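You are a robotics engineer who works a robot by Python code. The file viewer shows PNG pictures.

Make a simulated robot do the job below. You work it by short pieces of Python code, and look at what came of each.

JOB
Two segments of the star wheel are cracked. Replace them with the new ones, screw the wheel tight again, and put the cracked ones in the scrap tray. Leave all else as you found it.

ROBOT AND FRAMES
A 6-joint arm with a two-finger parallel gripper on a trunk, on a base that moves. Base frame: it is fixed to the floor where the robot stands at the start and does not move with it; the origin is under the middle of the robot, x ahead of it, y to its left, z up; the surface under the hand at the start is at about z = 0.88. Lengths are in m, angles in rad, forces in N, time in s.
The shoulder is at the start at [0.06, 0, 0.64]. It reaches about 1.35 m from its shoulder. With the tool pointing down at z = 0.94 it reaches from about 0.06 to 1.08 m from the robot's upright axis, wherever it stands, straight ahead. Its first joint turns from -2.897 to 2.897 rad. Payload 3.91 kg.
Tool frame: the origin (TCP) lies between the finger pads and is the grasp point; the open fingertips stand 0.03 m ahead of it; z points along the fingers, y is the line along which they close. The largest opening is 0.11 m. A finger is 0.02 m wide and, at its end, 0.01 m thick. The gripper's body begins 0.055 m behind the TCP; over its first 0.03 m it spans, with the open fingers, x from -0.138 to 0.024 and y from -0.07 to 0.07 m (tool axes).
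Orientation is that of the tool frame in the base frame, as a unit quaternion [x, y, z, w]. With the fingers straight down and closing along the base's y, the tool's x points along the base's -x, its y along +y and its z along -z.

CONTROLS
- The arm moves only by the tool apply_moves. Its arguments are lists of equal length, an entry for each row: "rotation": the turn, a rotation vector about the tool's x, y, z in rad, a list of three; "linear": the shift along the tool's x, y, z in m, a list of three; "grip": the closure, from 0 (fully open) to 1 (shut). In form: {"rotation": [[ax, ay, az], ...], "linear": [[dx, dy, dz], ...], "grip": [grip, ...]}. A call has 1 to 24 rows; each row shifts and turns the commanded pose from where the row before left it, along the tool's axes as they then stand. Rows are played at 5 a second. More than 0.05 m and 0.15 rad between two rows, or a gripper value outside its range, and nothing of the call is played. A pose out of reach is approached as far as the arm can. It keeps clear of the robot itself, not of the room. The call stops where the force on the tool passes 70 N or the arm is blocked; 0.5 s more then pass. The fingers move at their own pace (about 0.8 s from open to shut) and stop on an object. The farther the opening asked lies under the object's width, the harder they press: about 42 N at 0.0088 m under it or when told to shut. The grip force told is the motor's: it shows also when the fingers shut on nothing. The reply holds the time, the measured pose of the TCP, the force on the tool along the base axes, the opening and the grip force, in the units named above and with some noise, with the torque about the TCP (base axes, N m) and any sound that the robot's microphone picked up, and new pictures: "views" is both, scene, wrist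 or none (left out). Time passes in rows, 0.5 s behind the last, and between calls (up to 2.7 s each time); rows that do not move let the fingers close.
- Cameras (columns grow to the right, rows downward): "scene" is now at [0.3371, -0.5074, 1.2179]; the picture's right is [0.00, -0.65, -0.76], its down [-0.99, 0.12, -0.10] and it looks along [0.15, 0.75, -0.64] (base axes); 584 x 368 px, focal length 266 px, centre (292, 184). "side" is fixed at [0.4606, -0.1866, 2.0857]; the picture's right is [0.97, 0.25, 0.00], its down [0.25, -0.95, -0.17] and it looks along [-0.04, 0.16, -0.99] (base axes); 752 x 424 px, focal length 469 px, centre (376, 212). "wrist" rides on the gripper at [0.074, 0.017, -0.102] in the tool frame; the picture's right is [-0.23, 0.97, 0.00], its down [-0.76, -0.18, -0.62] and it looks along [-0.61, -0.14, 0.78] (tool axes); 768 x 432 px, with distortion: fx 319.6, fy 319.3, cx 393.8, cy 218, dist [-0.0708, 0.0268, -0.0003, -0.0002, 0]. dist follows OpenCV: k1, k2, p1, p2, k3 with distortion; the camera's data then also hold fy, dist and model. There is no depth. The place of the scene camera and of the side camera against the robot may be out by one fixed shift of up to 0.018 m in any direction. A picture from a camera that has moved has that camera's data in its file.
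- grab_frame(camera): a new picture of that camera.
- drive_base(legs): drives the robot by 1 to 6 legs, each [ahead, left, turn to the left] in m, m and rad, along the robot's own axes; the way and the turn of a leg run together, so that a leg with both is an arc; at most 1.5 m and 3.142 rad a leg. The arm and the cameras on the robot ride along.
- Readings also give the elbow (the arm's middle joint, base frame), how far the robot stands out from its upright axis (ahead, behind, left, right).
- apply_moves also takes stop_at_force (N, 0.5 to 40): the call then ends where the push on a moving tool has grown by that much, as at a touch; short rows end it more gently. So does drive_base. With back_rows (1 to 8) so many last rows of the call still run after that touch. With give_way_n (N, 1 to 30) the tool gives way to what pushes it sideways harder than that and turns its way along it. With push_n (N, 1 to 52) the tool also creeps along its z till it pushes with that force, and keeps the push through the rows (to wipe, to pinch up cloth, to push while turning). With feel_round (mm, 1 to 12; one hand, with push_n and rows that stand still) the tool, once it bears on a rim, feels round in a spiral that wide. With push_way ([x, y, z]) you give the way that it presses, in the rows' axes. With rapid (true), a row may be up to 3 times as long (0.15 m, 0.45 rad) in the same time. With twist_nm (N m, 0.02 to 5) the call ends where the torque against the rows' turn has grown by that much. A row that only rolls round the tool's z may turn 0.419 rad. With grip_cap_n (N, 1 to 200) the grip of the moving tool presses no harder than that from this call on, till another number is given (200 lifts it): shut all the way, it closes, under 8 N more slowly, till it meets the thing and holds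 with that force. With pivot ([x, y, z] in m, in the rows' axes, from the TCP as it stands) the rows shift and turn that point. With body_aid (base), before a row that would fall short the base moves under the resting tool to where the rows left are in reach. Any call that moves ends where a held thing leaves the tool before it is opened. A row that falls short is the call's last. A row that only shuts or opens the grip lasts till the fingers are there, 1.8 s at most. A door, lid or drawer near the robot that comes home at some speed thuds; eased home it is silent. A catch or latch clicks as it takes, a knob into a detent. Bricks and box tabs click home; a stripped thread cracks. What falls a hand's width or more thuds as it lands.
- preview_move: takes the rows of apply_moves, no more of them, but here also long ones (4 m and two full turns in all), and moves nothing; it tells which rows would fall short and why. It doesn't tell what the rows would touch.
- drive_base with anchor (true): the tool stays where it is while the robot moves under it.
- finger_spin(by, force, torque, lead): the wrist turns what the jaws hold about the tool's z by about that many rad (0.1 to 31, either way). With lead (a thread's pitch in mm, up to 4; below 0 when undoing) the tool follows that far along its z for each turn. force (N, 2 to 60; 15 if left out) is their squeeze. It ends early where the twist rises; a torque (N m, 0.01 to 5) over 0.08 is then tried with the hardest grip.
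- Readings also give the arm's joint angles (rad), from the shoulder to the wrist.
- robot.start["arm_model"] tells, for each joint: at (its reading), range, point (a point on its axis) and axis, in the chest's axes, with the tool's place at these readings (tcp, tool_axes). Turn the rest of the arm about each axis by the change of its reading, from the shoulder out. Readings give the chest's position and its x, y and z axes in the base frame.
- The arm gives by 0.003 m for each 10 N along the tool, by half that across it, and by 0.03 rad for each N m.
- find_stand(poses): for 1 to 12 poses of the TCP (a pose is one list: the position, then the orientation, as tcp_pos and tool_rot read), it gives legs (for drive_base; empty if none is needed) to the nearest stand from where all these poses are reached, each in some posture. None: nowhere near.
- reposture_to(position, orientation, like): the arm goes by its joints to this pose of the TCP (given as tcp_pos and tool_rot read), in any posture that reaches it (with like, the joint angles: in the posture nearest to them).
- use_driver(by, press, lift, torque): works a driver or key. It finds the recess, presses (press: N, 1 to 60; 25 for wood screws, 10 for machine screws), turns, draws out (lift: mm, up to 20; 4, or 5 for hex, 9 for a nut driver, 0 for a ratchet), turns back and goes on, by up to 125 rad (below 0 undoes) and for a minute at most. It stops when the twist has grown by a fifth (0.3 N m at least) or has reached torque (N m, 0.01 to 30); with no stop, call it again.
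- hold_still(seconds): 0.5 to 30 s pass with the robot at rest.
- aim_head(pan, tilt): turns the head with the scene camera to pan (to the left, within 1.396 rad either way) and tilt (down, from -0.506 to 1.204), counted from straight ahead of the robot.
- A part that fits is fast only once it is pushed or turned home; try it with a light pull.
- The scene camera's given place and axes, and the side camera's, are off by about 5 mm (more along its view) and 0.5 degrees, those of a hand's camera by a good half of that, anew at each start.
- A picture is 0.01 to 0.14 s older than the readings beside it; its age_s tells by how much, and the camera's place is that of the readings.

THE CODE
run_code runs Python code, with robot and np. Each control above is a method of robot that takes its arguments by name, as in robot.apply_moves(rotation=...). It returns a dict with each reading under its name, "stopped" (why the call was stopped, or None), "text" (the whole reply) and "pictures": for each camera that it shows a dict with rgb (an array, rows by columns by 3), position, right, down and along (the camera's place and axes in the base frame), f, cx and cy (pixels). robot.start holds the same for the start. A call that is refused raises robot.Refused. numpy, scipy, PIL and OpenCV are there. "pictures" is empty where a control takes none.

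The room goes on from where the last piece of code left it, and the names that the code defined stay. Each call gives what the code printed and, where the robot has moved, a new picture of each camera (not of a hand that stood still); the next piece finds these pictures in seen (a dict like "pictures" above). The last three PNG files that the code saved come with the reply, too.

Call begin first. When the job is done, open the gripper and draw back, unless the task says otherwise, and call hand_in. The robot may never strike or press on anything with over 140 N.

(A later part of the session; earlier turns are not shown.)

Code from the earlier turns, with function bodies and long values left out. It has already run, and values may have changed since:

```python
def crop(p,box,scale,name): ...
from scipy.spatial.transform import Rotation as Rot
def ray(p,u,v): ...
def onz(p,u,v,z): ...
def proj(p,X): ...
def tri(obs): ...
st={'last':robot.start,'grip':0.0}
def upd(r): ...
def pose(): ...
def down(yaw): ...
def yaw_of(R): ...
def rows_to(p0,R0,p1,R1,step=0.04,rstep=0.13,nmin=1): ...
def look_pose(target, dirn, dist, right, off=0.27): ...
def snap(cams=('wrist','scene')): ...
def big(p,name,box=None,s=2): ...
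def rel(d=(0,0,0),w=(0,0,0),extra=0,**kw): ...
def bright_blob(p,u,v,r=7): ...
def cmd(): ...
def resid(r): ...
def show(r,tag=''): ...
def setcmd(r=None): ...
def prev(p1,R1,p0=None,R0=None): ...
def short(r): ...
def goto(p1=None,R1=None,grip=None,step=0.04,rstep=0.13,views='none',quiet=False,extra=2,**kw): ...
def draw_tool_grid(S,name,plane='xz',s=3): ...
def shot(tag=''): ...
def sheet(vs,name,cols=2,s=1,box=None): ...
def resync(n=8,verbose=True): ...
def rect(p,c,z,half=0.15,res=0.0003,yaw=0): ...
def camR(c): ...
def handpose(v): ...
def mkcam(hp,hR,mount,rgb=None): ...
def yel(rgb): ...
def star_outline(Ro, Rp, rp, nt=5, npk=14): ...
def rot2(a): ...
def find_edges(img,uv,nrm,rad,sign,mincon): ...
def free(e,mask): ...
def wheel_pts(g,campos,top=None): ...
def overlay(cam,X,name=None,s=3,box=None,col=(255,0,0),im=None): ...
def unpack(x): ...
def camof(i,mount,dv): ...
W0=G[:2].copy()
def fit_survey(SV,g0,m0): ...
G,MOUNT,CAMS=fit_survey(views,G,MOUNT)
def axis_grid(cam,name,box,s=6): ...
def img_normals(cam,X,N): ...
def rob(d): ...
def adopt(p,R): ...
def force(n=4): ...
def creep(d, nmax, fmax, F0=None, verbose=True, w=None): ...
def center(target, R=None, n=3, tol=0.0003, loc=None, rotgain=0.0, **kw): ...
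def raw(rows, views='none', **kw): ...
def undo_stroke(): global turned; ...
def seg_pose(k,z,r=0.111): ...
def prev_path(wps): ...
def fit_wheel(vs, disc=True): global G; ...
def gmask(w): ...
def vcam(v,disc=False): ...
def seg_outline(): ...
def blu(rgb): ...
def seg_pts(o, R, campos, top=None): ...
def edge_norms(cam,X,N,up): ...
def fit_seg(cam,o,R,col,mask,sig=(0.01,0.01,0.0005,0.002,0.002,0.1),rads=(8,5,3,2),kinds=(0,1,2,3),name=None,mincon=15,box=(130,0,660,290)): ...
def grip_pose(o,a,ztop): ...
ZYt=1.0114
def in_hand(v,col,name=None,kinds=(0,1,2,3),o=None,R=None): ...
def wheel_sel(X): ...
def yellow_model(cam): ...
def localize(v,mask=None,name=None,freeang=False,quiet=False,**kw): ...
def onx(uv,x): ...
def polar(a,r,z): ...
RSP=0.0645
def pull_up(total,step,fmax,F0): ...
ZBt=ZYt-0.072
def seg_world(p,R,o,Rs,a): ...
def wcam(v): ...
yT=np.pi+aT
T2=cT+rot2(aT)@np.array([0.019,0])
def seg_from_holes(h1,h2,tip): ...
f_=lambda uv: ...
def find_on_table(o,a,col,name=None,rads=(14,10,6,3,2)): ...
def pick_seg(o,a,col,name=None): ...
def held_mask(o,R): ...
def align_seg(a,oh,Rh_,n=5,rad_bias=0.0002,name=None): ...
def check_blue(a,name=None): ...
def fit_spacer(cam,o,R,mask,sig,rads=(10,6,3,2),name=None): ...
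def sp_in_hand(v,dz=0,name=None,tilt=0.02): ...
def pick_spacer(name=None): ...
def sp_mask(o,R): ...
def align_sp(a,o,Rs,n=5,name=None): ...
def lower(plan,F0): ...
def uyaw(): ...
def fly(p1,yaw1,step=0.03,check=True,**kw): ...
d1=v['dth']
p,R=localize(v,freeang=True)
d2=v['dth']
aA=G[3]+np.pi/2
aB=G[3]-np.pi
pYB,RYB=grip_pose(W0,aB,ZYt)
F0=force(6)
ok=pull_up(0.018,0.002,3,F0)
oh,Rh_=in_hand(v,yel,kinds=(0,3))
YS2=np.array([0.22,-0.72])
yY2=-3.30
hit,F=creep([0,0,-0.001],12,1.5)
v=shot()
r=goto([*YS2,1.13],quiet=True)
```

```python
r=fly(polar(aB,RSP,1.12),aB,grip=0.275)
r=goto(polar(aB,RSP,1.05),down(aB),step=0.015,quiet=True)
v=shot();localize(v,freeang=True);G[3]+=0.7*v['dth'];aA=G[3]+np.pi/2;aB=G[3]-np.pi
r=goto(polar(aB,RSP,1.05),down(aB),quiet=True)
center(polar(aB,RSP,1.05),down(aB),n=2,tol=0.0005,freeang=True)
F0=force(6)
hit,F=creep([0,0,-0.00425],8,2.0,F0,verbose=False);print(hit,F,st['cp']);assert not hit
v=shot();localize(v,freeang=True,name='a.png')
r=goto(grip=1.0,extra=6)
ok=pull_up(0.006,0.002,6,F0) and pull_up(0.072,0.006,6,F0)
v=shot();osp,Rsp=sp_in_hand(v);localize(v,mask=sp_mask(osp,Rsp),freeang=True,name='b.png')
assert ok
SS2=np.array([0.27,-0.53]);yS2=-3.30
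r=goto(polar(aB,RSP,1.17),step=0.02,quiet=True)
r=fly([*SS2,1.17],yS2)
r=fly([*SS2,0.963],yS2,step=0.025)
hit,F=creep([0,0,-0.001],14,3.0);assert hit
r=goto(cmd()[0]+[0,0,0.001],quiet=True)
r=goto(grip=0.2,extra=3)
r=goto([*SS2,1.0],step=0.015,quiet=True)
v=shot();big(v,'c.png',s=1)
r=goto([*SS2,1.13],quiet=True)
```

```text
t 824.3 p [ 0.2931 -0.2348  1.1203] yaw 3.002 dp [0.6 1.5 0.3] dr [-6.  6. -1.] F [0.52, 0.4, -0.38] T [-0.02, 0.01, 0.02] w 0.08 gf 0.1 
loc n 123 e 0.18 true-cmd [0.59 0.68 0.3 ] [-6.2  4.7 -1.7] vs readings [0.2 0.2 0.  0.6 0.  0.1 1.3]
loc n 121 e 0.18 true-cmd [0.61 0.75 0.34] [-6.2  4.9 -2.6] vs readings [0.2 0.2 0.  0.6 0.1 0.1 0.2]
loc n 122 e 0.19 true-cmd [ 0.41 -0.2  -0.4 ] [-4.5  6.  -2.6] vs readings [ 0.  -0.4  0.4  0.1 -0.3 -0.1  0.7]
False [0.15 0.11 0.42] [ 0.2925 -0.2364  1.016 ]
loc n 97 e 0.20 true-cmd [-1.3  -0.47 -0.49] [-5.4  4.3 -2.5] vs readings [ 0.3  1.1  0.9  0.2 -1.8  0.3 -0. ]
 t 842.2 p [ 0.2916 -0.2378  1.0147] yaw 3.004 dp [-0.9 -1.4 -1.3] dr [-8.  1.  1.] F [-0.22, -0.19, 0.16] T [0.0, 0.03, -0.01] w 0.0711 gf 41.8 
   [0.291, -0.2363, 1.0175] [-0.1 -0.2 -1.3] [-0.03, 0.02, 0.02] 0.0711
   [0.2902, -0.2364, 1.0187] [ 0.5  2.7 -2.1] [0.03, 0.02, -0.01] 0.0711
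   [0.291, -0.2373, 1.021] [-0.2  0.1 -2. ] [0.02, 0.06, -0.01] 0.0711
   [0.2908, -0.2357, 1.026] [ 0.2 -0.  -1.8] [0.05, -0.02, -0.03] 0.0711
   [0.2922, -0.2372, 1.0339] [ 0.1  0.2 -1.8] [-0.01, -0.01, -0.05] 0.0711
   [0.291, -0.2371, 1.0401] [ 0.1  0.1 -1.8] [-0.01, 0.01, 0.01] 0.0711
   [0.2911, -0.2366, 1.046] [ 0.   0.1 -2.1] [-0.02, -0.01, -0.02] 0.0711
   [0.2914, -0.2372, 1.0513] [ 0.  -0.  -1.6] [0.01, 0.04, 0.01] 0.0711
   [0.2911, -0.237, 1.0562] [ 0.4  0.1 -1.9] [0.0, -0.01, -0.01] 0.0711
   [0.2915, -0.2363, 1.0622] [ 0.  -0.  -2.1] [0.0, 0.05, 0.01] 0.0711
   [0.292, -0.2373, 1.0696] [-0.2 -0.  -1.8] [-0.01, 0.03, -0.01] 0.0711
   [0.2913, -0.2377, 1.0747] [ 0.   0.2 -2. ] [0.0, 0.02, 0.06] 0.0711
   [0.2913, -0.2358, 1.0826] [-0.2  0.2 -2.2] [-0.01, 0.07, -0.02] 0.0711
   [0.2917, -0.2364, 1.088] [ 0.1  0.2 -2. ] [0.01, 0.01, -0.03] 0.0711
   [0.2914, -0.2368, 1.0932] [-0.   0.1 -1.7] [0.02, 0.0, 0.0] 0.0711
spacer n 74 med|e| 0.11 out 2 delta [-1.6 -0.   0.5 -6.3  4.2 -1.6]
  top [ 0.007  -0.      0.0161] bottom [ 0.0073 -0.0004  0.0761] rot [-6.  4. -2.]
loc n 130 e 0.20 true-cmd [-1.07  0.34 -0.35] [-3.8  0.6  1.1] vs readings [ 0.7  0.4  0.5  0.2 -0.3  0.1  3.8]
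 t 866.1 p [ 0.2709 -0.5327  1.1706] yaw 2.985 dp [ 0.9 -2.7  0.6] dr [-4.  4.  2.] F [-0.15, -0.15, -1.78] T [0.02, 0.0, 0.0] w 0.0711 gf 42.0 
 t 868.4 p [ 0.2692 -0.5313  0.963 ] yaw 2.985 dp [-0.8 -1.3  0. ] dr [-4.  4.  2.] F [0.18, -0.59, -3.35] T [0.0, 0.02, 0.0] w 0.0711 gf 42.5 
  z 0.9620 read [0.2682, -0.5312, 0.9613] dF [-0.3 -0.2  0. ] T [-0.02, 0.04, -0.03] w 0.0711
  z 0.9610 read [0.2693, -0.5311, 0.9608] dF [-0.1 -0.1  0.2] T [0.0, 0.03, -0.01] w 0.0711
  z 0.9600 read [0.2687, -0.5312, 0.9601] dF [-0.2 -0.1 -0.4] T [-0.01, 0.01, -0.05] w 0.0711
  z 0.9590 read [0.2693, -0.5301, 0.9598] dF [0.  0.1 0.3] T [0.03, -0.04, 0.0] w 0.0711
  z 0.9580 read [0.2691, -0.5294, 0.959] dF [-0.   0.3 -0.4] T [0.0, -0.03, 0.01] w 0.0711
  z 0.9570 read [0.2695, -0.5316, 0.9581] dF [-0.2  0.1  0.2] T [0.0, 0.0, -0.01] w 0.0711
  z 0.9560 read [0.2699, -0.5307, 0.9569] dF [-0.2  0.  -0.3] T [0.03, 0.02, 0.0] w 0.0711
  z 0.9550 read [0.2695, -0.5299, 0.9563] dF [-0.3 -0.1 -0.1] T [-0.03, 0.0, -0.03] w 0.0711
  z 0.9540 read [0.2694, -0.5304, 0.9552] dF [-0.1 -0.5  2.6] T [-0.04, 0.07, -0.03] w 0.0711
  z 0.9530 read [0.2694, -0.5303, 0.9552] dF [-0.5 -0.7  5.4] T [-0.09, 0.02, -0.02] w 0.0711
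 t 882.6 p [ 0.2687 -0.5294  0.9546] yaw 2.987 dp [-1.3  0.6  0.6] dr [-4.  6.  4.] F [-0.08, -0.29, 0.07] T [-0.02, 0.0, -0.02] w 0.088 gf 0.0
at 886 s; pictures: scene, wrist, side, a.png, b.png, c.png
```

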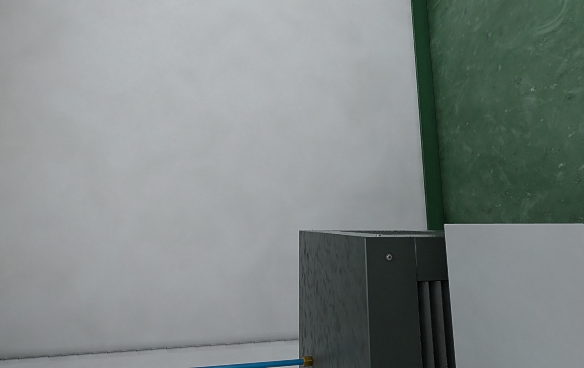

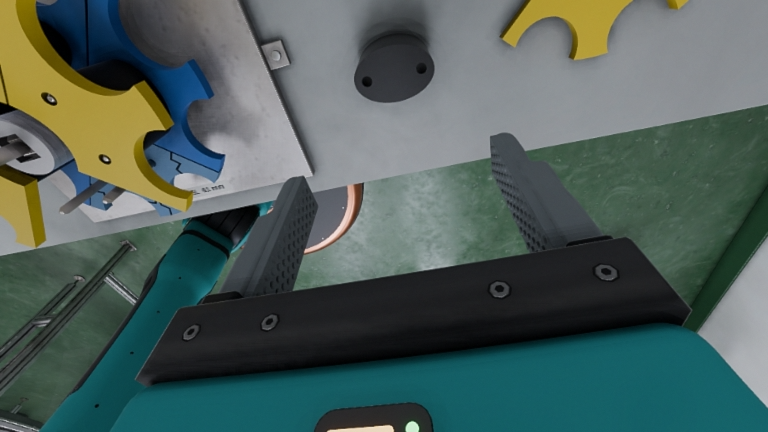

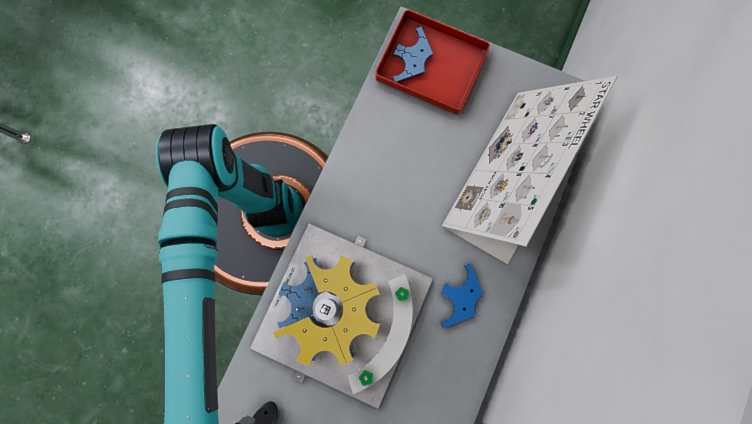

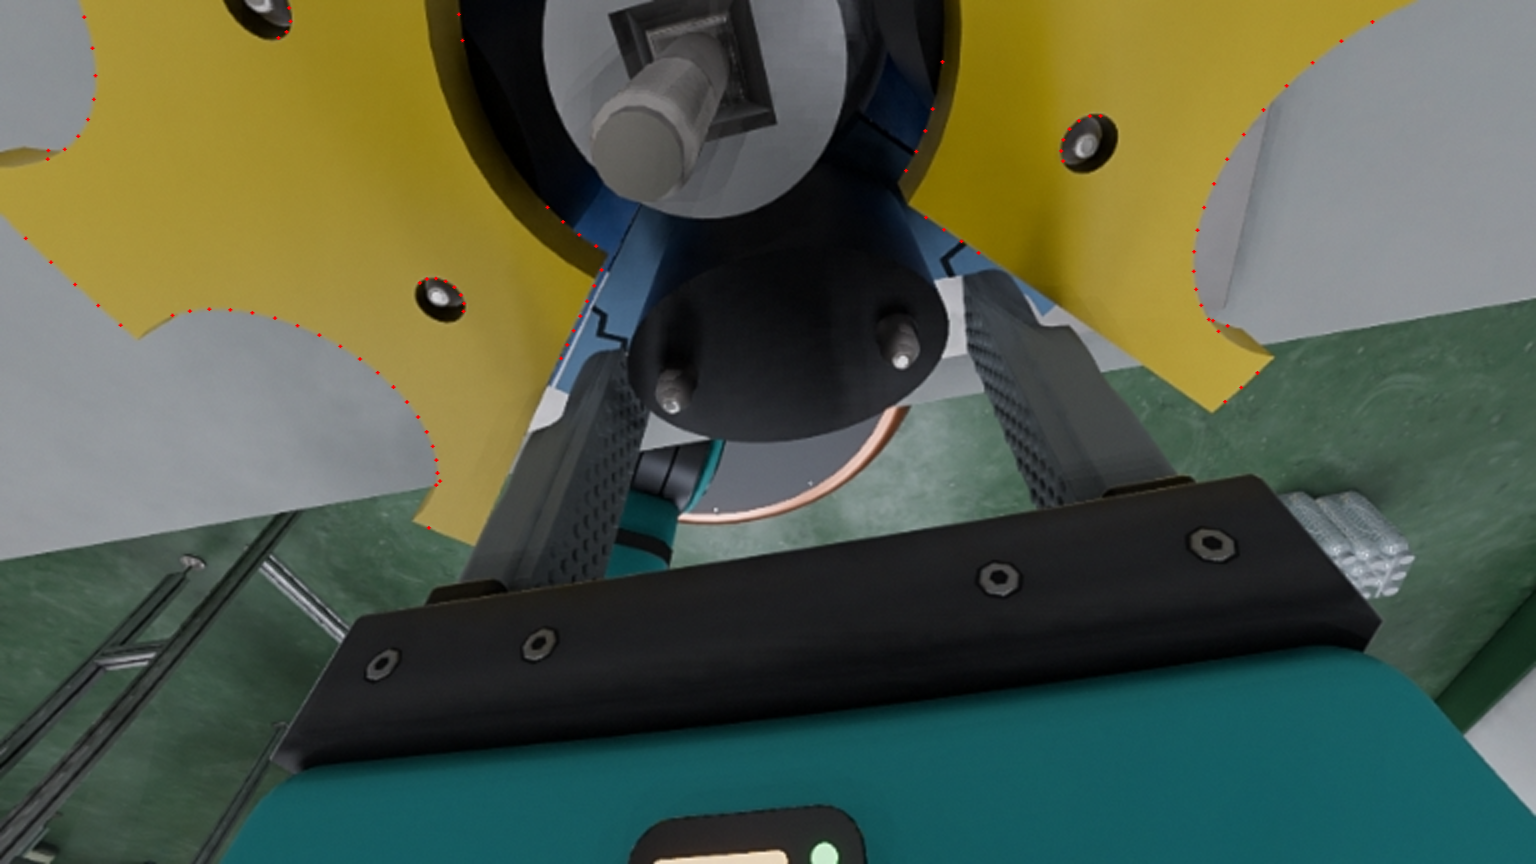

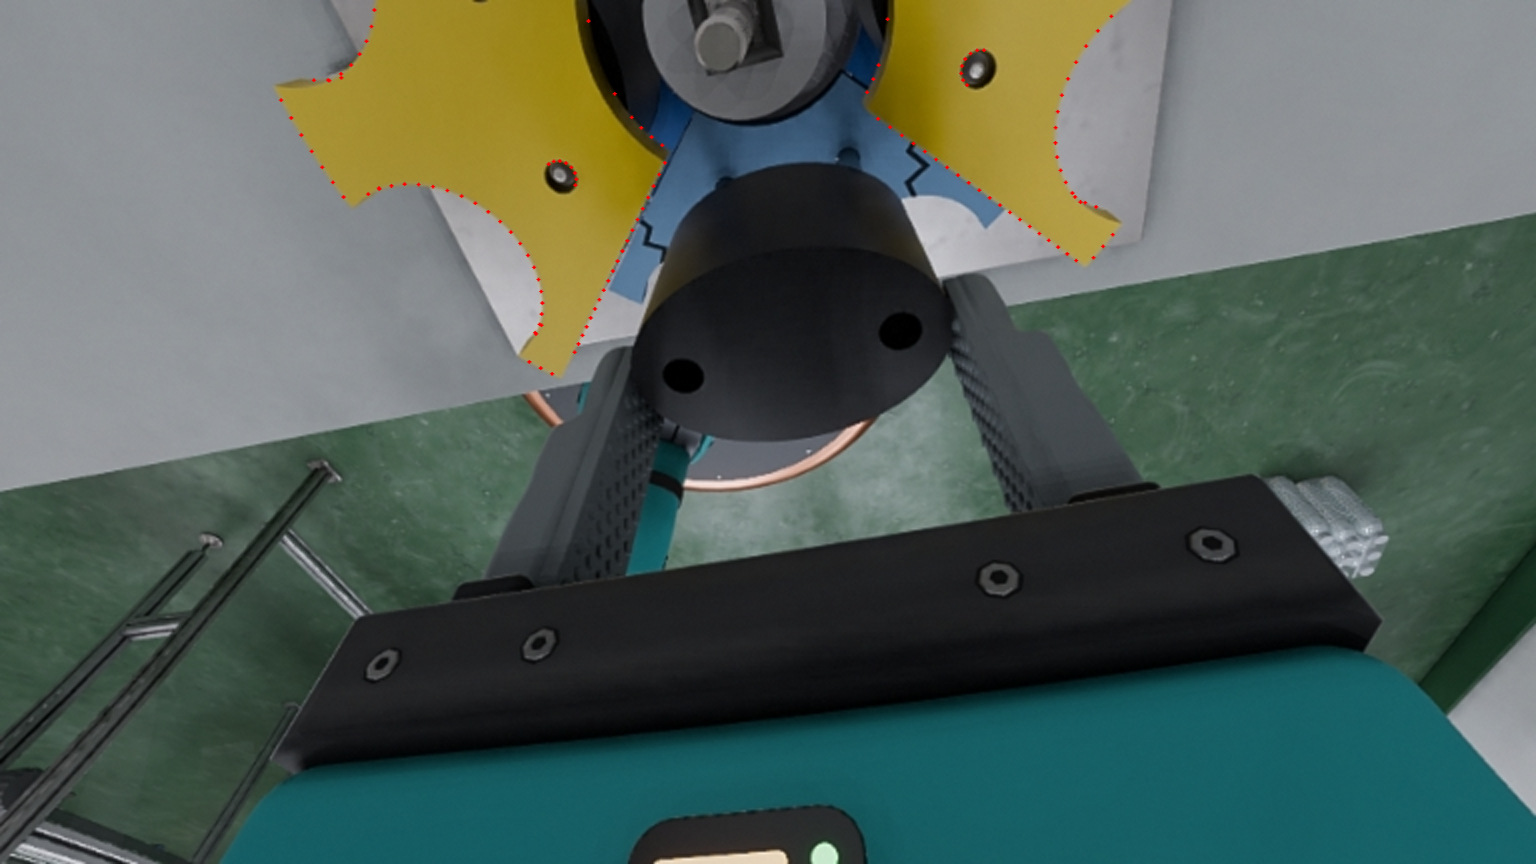

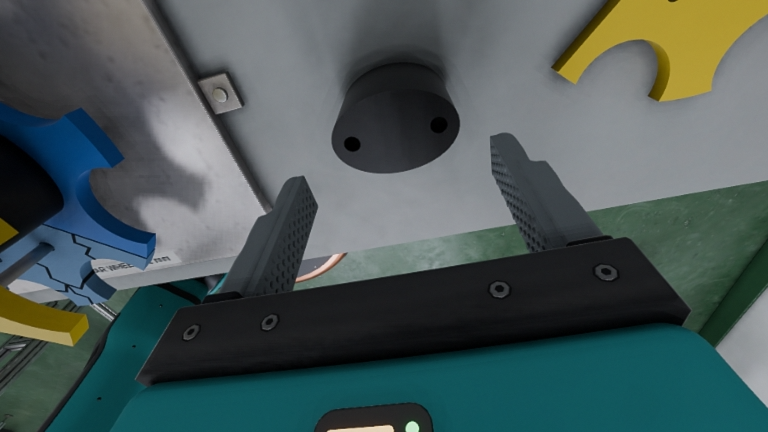

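```python
st['cR']=Rot.from_rotvec([-0.0035,0.003,0])*st['cR']
pBB,RBB=grip_pose(W0,aB,ZBt)
r=fly(np.r_[pBB[:2],1.13],aB,grip=0.55)
v=shot();localize(v,freeang=True);d1=v['dth']
r=goto(np.r_[pBB[:2],1.04],RBB,step=0.025,quiet=True)
v=shot();localize(v,freeang=True);G[3]+=0.5*(v['dth']+d1);aA=G[3]+np.pi/2;aB=G[3]-np.pi;pBB,RBB=grip_pose(W0,aB,ZBt)
check_blue(aB)
r=goto(pBB+[0,0,0.03],RBB,step=0.01,quiet=True)
center(pBB+[0,0,0.03],RBB,n=2,tol=0.0005,freeang=True)
F0=force(6)
hit,F=creep([0,0,-0.003],10,2.0,F0,verbose=False);print(hit,F,st['cp']);assert not hit
v=shot();localize(v,freeang=True);in_hand(v,blu,'a.png',kinds=(0,))
r=goto(grip=0.67,extra=2,quiet=True)
r=goto(grip=1.0,extra=6)
ok=pull_up(0.006,0.002,5,F0) and pull_up(0.048,0.006,5,F0)
v=shot();p,R=localize(v,freeang=True);oh,Rh_=in_hand(v,blu,'b.png',kinds=(0,));seg_world(p,R,oh,Rh_,aB+v['dth'])
```

```text
t 889.2 p [ 0.2465 -0.2305  1.1312] yaw 3.002 dp [ 0.1 -0.6  1.2] dr [-4.  0. -1.] F [0.24, 0.11, -0.03] T [0.01, -0.03, 0.02] w 0.049 gf 0.0 
loc n 55 e 0.14 true-cmd [-0.44 -0.01  1.56] [-3.2 -1.4 -0.5] vs readings [0.  0.6 0.4 0.7 0.  0.3 4.8]
loc n 70 e 0.23 true-cmd [-0.89  0.67  0.47] [-3.3 -0.8 -0.3] vs readings [ 0.7  0.3  0.4  1.1 -1.2  0.2  5.4]
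loc n 70 e 0.23 true-cmd [-0.89  0.66  0.49] [-3.3 -0.7 -0.3] vs readings [ 0.7  0.4  0.4  1.1 -1.2  0.2  0.3]
seg n 56 med|e| 0.10 out 0 delta [-0.2 -0.6  0.1  1.1 -2.1 -5.7]
  blue [ 0.3565 -0.2452  0.9388] [ 0.0011 -0.0021  3.0024] -3.2750608974408637
loc n 62 e 0.38 true-cmd [-1.23  0.56  0.41] [-3.2  0.8  3.1] vs readings [-0.5  0.6 -0.1 -1.1 -0.2  0.2 -2.2]
loc n 65 e 0.33 true-cmd [ 0.28 -0.29 -0.14] [-3.1  1.5  3.1] vs readings [-0.5  0.8 -0.4 -0.3 -0.1  0.3 -2.1]
False [-0.3  -0.19  0.06] [ 0.2463 -0.2305  0.9584]
loc n 45 e 0.22 true-cmd [ 0.22 -0.56  0.17] [-2.8  0.2  2.1] vs readings [-0.   0.6 -0.6 -1.1 -0.8  0.3 -1.2]
seg n 39 med|e| 0.10 out 0 delta [ 0.3 -1.1 -0.8 -0.4 -4.6 -9.2]
  in hand: holes [[0.0518, -0.0254, 0.0199], [0.0513, 0.0235, 0.0199]] rot mrad [-0. -5. -9.]
 t 911.3 p [ 0.2471 -0.2317  0.9594] yaw 3.010 dp [ 0.8 -1.2  1. ] dr [-2.  2.  1.] F [-1.36, 0.19, 1.24] T [0.04, -0.04, 0.02] w 0.0323 gf 41.7 
   [0.2474, -0.2307, 0.9595] [-0.6  0.7 -0.9] [0.02, 0.08, -0.06] 0.0323
   [0.2468, -0.2321, 0.9633] [ 0.2  1.4 -1.3] [0.07, 0.06, 0.07] 0.0323
   [0.2465, -0.2313, 0.9652] [-1.1 -0.3 -1.2] [-0.01, 0.06, -0.02] 0.0323
   [0.2459, -0.2319, 0.971] [-2.1  2.  -2. ] [0.05, 0.18, 0.07] 0.0323
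   [0.2466, -0.2314, 0.976] [-2.   1.5 -1.8] [0.1, 0.11, 0.02] 0.0323
   [0.247, -0.2311, 0.9812] [-0.4  0.1 -0.9] [-0.03, 0.02, 0.01] 0.0323
   [0.2459, -0.232, 0.9873] [ 0.5  1.5 -1.2] [0.05, 0.06, 0.12] 0.0323
   [0.2462, -0.2309, 0.9936] [ 0.2  0.8 -1.2] [0.05, 0.04, 0.06] 0.0323
   [0.2464, -0.231, 0.9997] [-0.1 -0.2 -0.9] [0.0, 0.04, 0.01] 0.0323
   [0.2464, -0.2315, 1.0076] [ 0.1  1.7 -1.3] [0.05, 0.03, 0.11] 0.0323
   [0.2469, -0.2319, 1.0123] [ 0.4  1.9 -1.6] [0.08, 0.04, 0.09] 0.0323
loc n 70 e 0.25 true-cmd [ 0.31 -0.75 -0.56] [-1.9  5.2  6. ] vs readings [-0.4  0.4 -0.7 -0.7  0.1  0.1  2.6]
seg n 40 med|e| 0.12 out 1 delta [ 0.  -0.2 -0.6 -0.3 -3.8  0.9]
  in hand: holes [[0.0518, -0.0248, 0.0197], [0.0519, 0.0242, 0.0197]] rot mrad [-0. -4.  1.]
  holes off (radial,tang) mm [-0.29  0.03] top z 0.9919 rot mrad [ 2.2 -8.6  4.4]
at 926 s; pictures: scene, wrist, side, a.png, b.png
```

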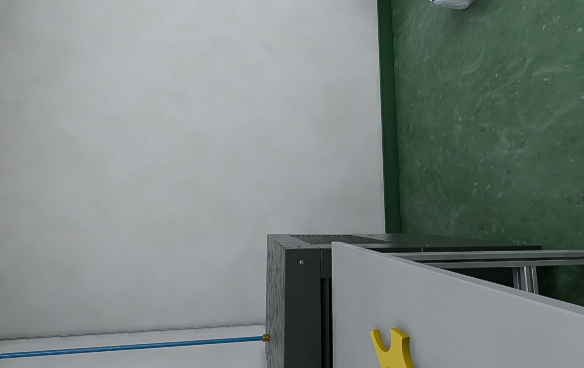

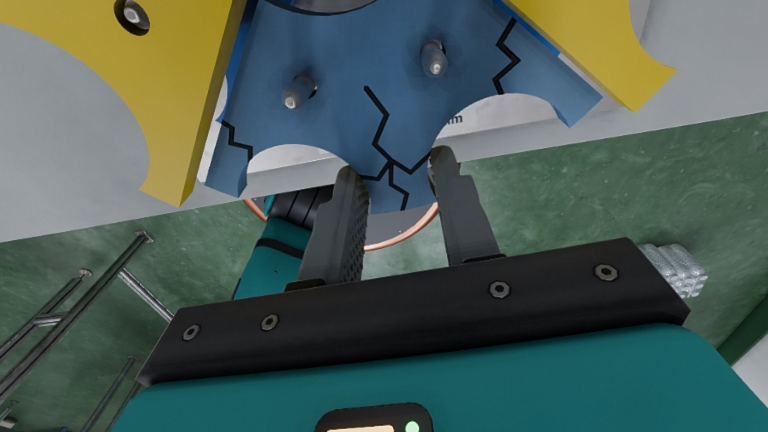

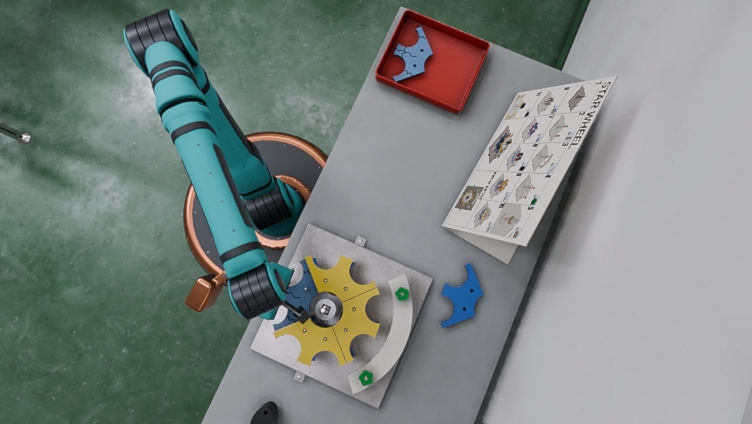

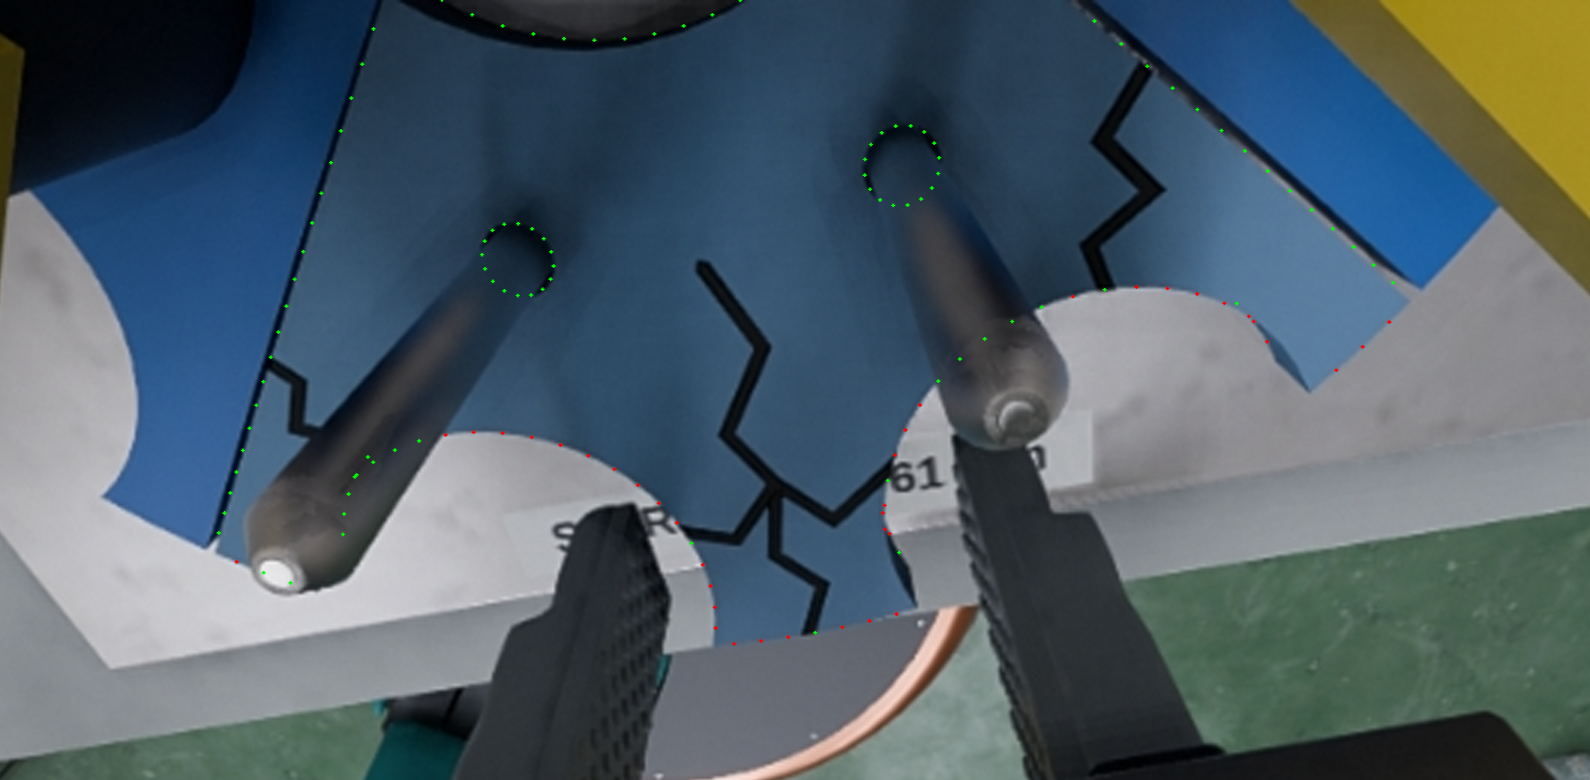

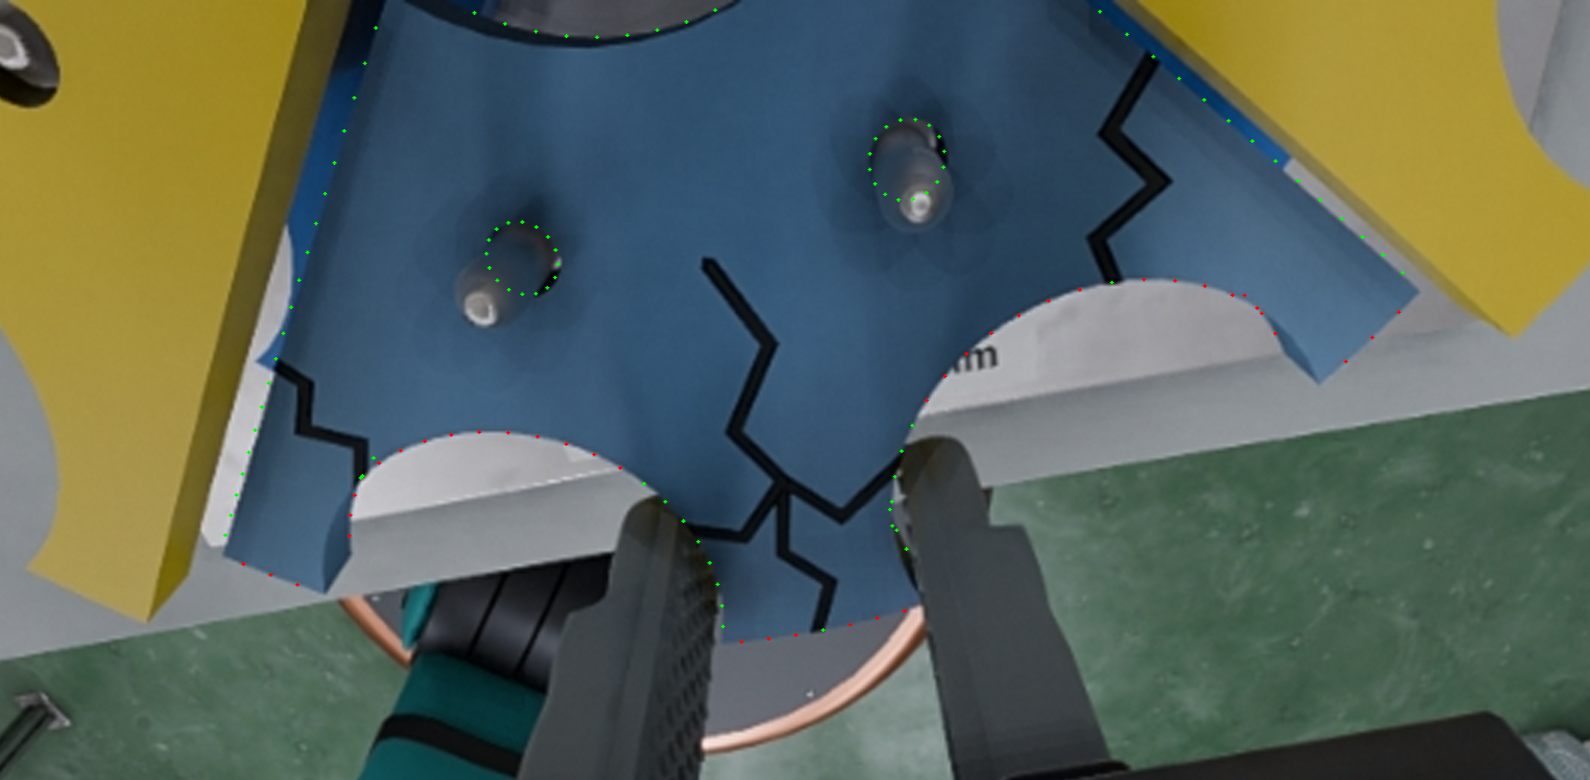

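```python
p,R=cmd();r=goto(p+[-0.0004,0.0006,0],Rot.from_euler('z',-0.004)*R,extra=5)
v=shot();p,R=localize(v,freeang=True);seg_world(p,R,oh,Rh_,aB+v['dth'])
ok=pull_up(0.012,0.002,3.0,F0)
v=shot();p,R=localize(v,freeang=True,name='a.png')
if ok:
    ok=pull_up(0.006,0.002,3.0,F0)
    v=shot();p,R=localize(v,freeang=True,name='b.png')
```

```text
t 926.8 p [ 0.2465 -0.2315  1.0125] yaw 3.012 dp [ 0.6 -1.6  0.1] dr [-4.  4.  7.] F [-0.24, 0.05, -0.84] T [0.0, 0.04, 0.0] w 0.0323 gf 42.1 
loc n 69 e 0.27 true-cmd [ 0.34 -1.01 -0.5 ] [-2.8  3.9  7.3] vs readings [-0.3  0.6 -0.5 -0.5  0.3  0.2  3. ]
  holes off (radial,tang) mm [ 0.09 -0.12] top z 0.9920 rot mrad [ 2.9 -7.3  1.3]
   [0.2479, -0.2319, 1.0141] [-0.  -0.2 -0.7] [0.03, 0.03, 0.0] 0.0323
   [0.2474, -0.2308, 1.0174] [-0.1  0.5 -0.7] [0.0, 0.06, 0.01] 0.0323
   [0.2479, -0.2311, 1.0177] [-0.5  0.3 -0.8] [0.0, 0.01, 0.0] 0.0323
   [0.2455, -0.2314, 1.0208] [ 0.1  0.2 -0.7] [-0.02, 0.03, 0.0] 0.0323
   [0.2476, -0.2307, 1.0229] [-0.   0.2 -0.8] [0.02, 0.03, 0.04] 0.0323
   [0.2466, -0.2305, 1.0238] [-0.4 -0.1 -0.5] [0.01, 0.01, -0.03] 0.0323
loc n 71 e 0.22 true-cmd [ 0.08 -1.24  0.37] [-2.9  2.8  7. ] vs readings [-0.5 -1.   0.7  1.1 -1.1 -0.5  6.2]
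   [0.248, -0.2322, 1.0261] [ 0.  -0.  -0.7] [-0.04, 0.04, 0.02] 0.0323
   [0.2483, -0.2325, 1.0277] [-0.1  0.1 -0.7] [0.03, 0.05, 0.02] 0.0323
   [0.2465, -0.2305, 1.0302] [-0.1  0.3 -0.4] [0.01, 0.0, -0.05] 0.0323
loc n 52 e 0.17 true-cmd [ 0.93 -0.6  -0.29] [-3.7  2.9  7.6] vs readings [ 0.4  0.1 -0.4  0.3 -0.7  0.1  3.3]
at 938 s; pictures: scene, wrist, side, a.png, b.png
```

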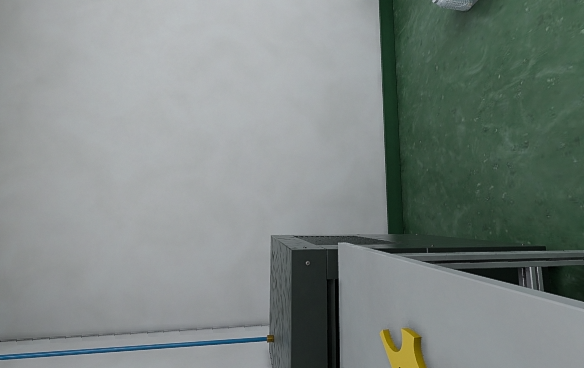

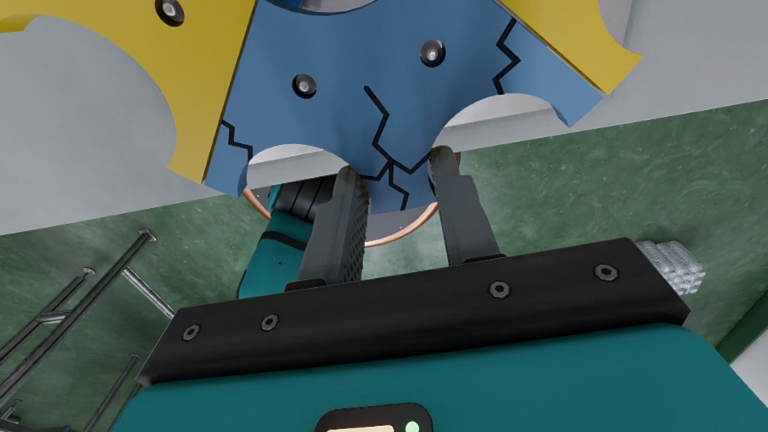

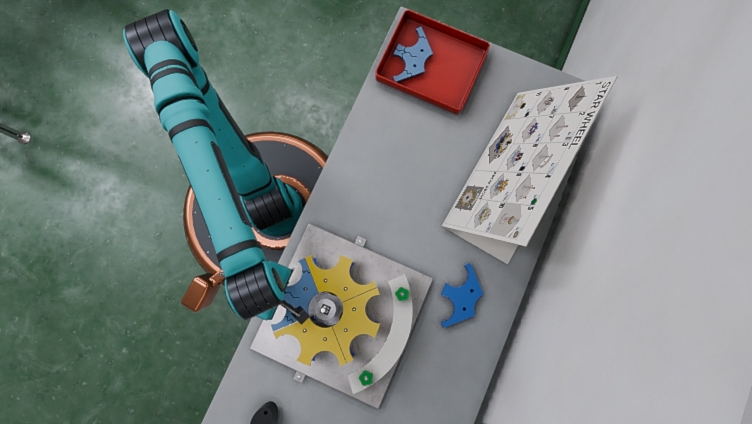

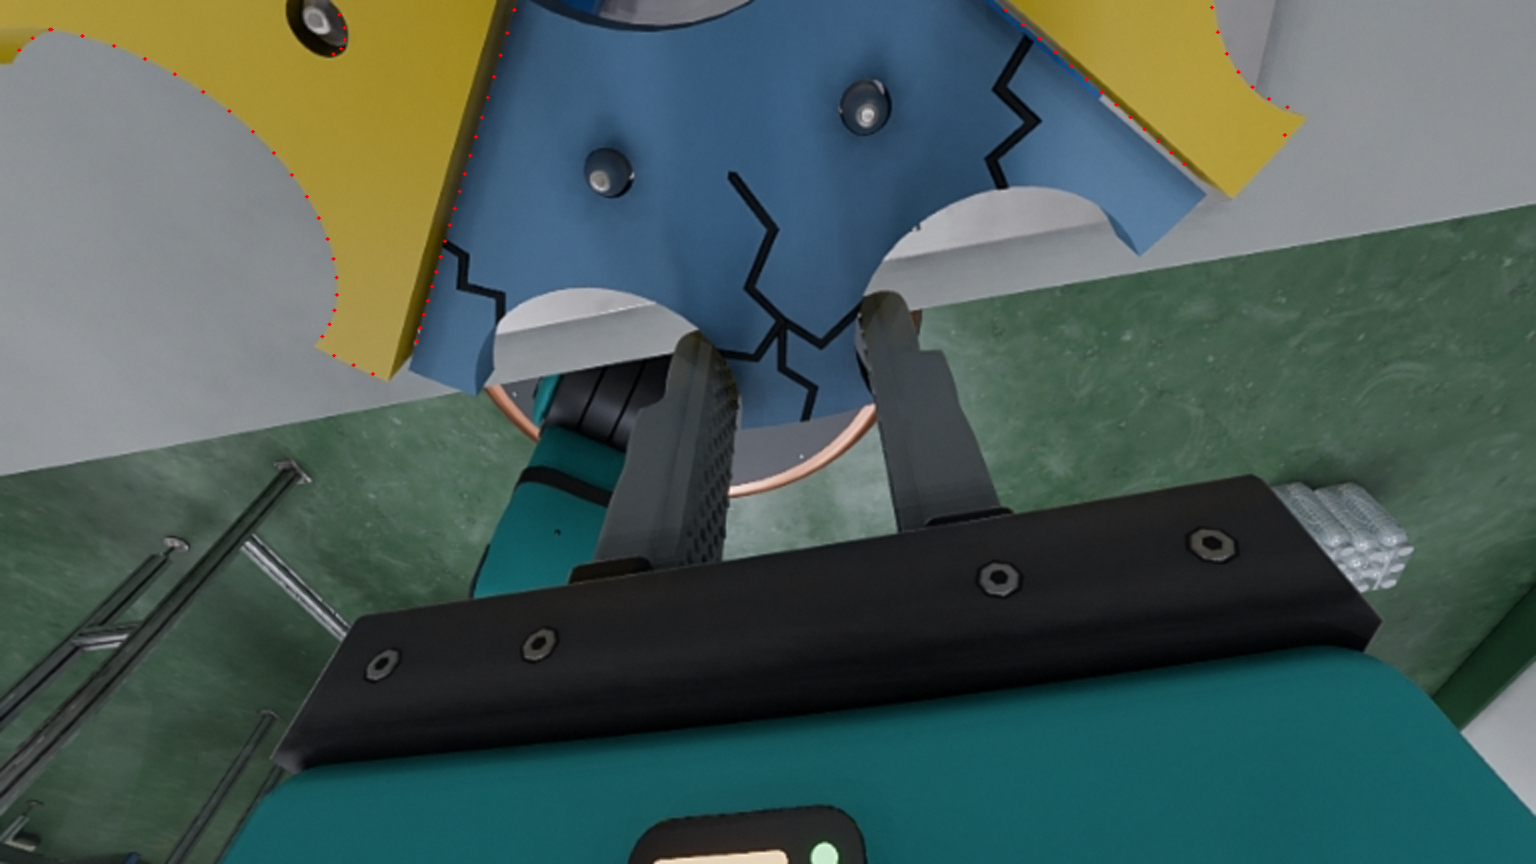

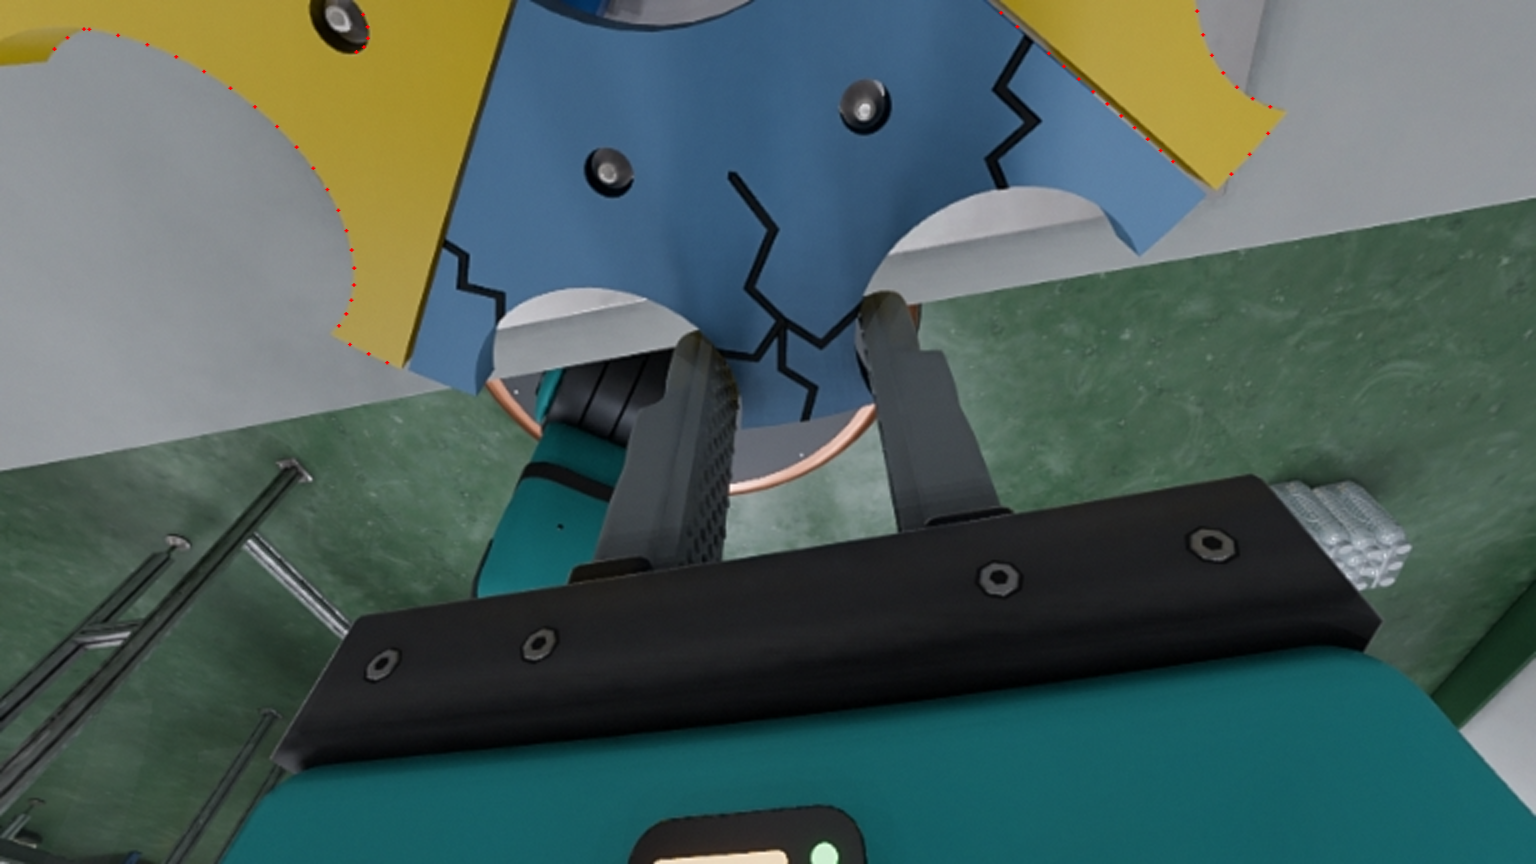

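```python
ok=pull_up(0.016,0.004,2.5,F0);assert ok
r=goto(np.r_[pBB[:2],1.14],step=0.015,quiet=True)
r=fly([0.37,-0.16,1.15],1.42)
r=fly([0.42,0.30,1.12],2.2)
r=fly([*T2,1.08],yT)
r=fly([*T2,0.962],yT,step=0.025)
v=shot();big(v,'a.png',s=2);in_hand(v,blu,kinds=(0,))
F0=force(6)
hit,F=creep([0,0,-0.005],8,1.5,F0,verbose=False);print(hit,F,st['cp'])
if not hit: hit,F=creep([0,0,-0.001],14,1.5,F0)
```

```text
[0.2478, -0.2307, 1.0348] [ 0.  -0.1 -0.9] [-0.01, 0.01, 0.0] 0.0323
   [0.2464, -0.2314, 1.0389] [-0.1 -0.1 -1. ] [0.0, 0.05, 0.02] 0.0323
   [0.2467, -0.2314, 1.0422] [-0.2 -0.2 -0.7] [0.01, 0.0, 0.01] 0.0323
   [0.2477, -0.2306, 1.0458] [ 0.  -0.4 -0.8] [0.0, 0.02, 0.01] 0.0323
 t 956.2 p [ 0.3712 -0.1607  1.1504] yaw 1.418 dp [ 1.2 -0.7  0.4] dr [-1.  2. -2.] F [-0.21, -0.25, -1.06] T [-0.02, -0.01, -0.01] w 0.0323 gf 42.6 
 t 960.4 p [0.4198 0.3002 1.1184] yaw 2.204 dp [-0.2  0.2 -1.6] dr [-2.  1.  4.] F [-0.09, 0.62, -0.82] T [0.04, 0.01, -0.02] w 0.0323 gf 41.8 
 t 962.2 p [0.4694 0.4421 1.0774] yaw 2.973 dp [ 1.4 -2.2 -2.6] dr [-0. -0.  3.] F [0.12, 1.03, -0.9] T [0.03, 0.02, -0.04] w 0.0323 gf 42.0 
 t 963.8 p [0.4679 0.4435 0.9609] yaw 2.971 dp [-0.1 -0.8 -1.1] dr [-0. -0.  1.] F [0.33, 0.09, -1.83] T [0.02, 0.04, -0.01] w 0.0323 gf 42.3 
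seg n 37 med|e| 0.07 out 1 delta [  0.1  -0.1  -0.7  -0.2 -16.4  -0.6]
  in hand: holes [[0.0517, -0.0246, 0.02], [0.0517, 0.0244, 0.0201]] rot mrad [ -0. -16.  -1.]
False [ 0.14  0.43 -0.27] [0.468  0.4443 0.922 ]
  z 0.9210 read [0.4693, 0.4437, 0.9184] dF [-0.1 -0.2  0. ] T [0.04, 0.01, -0.02] w 0.0323
  z 0.9200 read [0.4693, 0.4437, 0.9184] dF [-0.2  0.2 -0. ] T [0.01, 0.05, 0.0] w 0.0323
  z 0.9190 read [0.4679, 0.4444, 0.918] dF [-0.2 -0.2  0.3] T [0.03, 0.02, -0.05] w 0.0323
  z 0.9180 read [0.4687, 0.4442, 0.9148] dF [-0.2  0.1  0. ] T [0.01, 0.01, -0.03] w 0.0323
  z 0.9170 read [0.4681, 0.4433, 0.9151] dF [-0.2  0.4  0.1] T [0.03, 0.02, 0.01] w 0.0323
  z 0.9160 read [0.4687, 0.4443, 0.9156] dF [0.2 0.1 0.6] T [0.03, 0.03, 0.02] w 0.0323
  z 0.9150 read [0.4685, 0.4443, 0.9156] dF [ 0.4 -0.2  1.9] T [0.02, -0.03, 0.01] w 0.0323
at 982 s; pictures: scene, wrist, side, a.png
```

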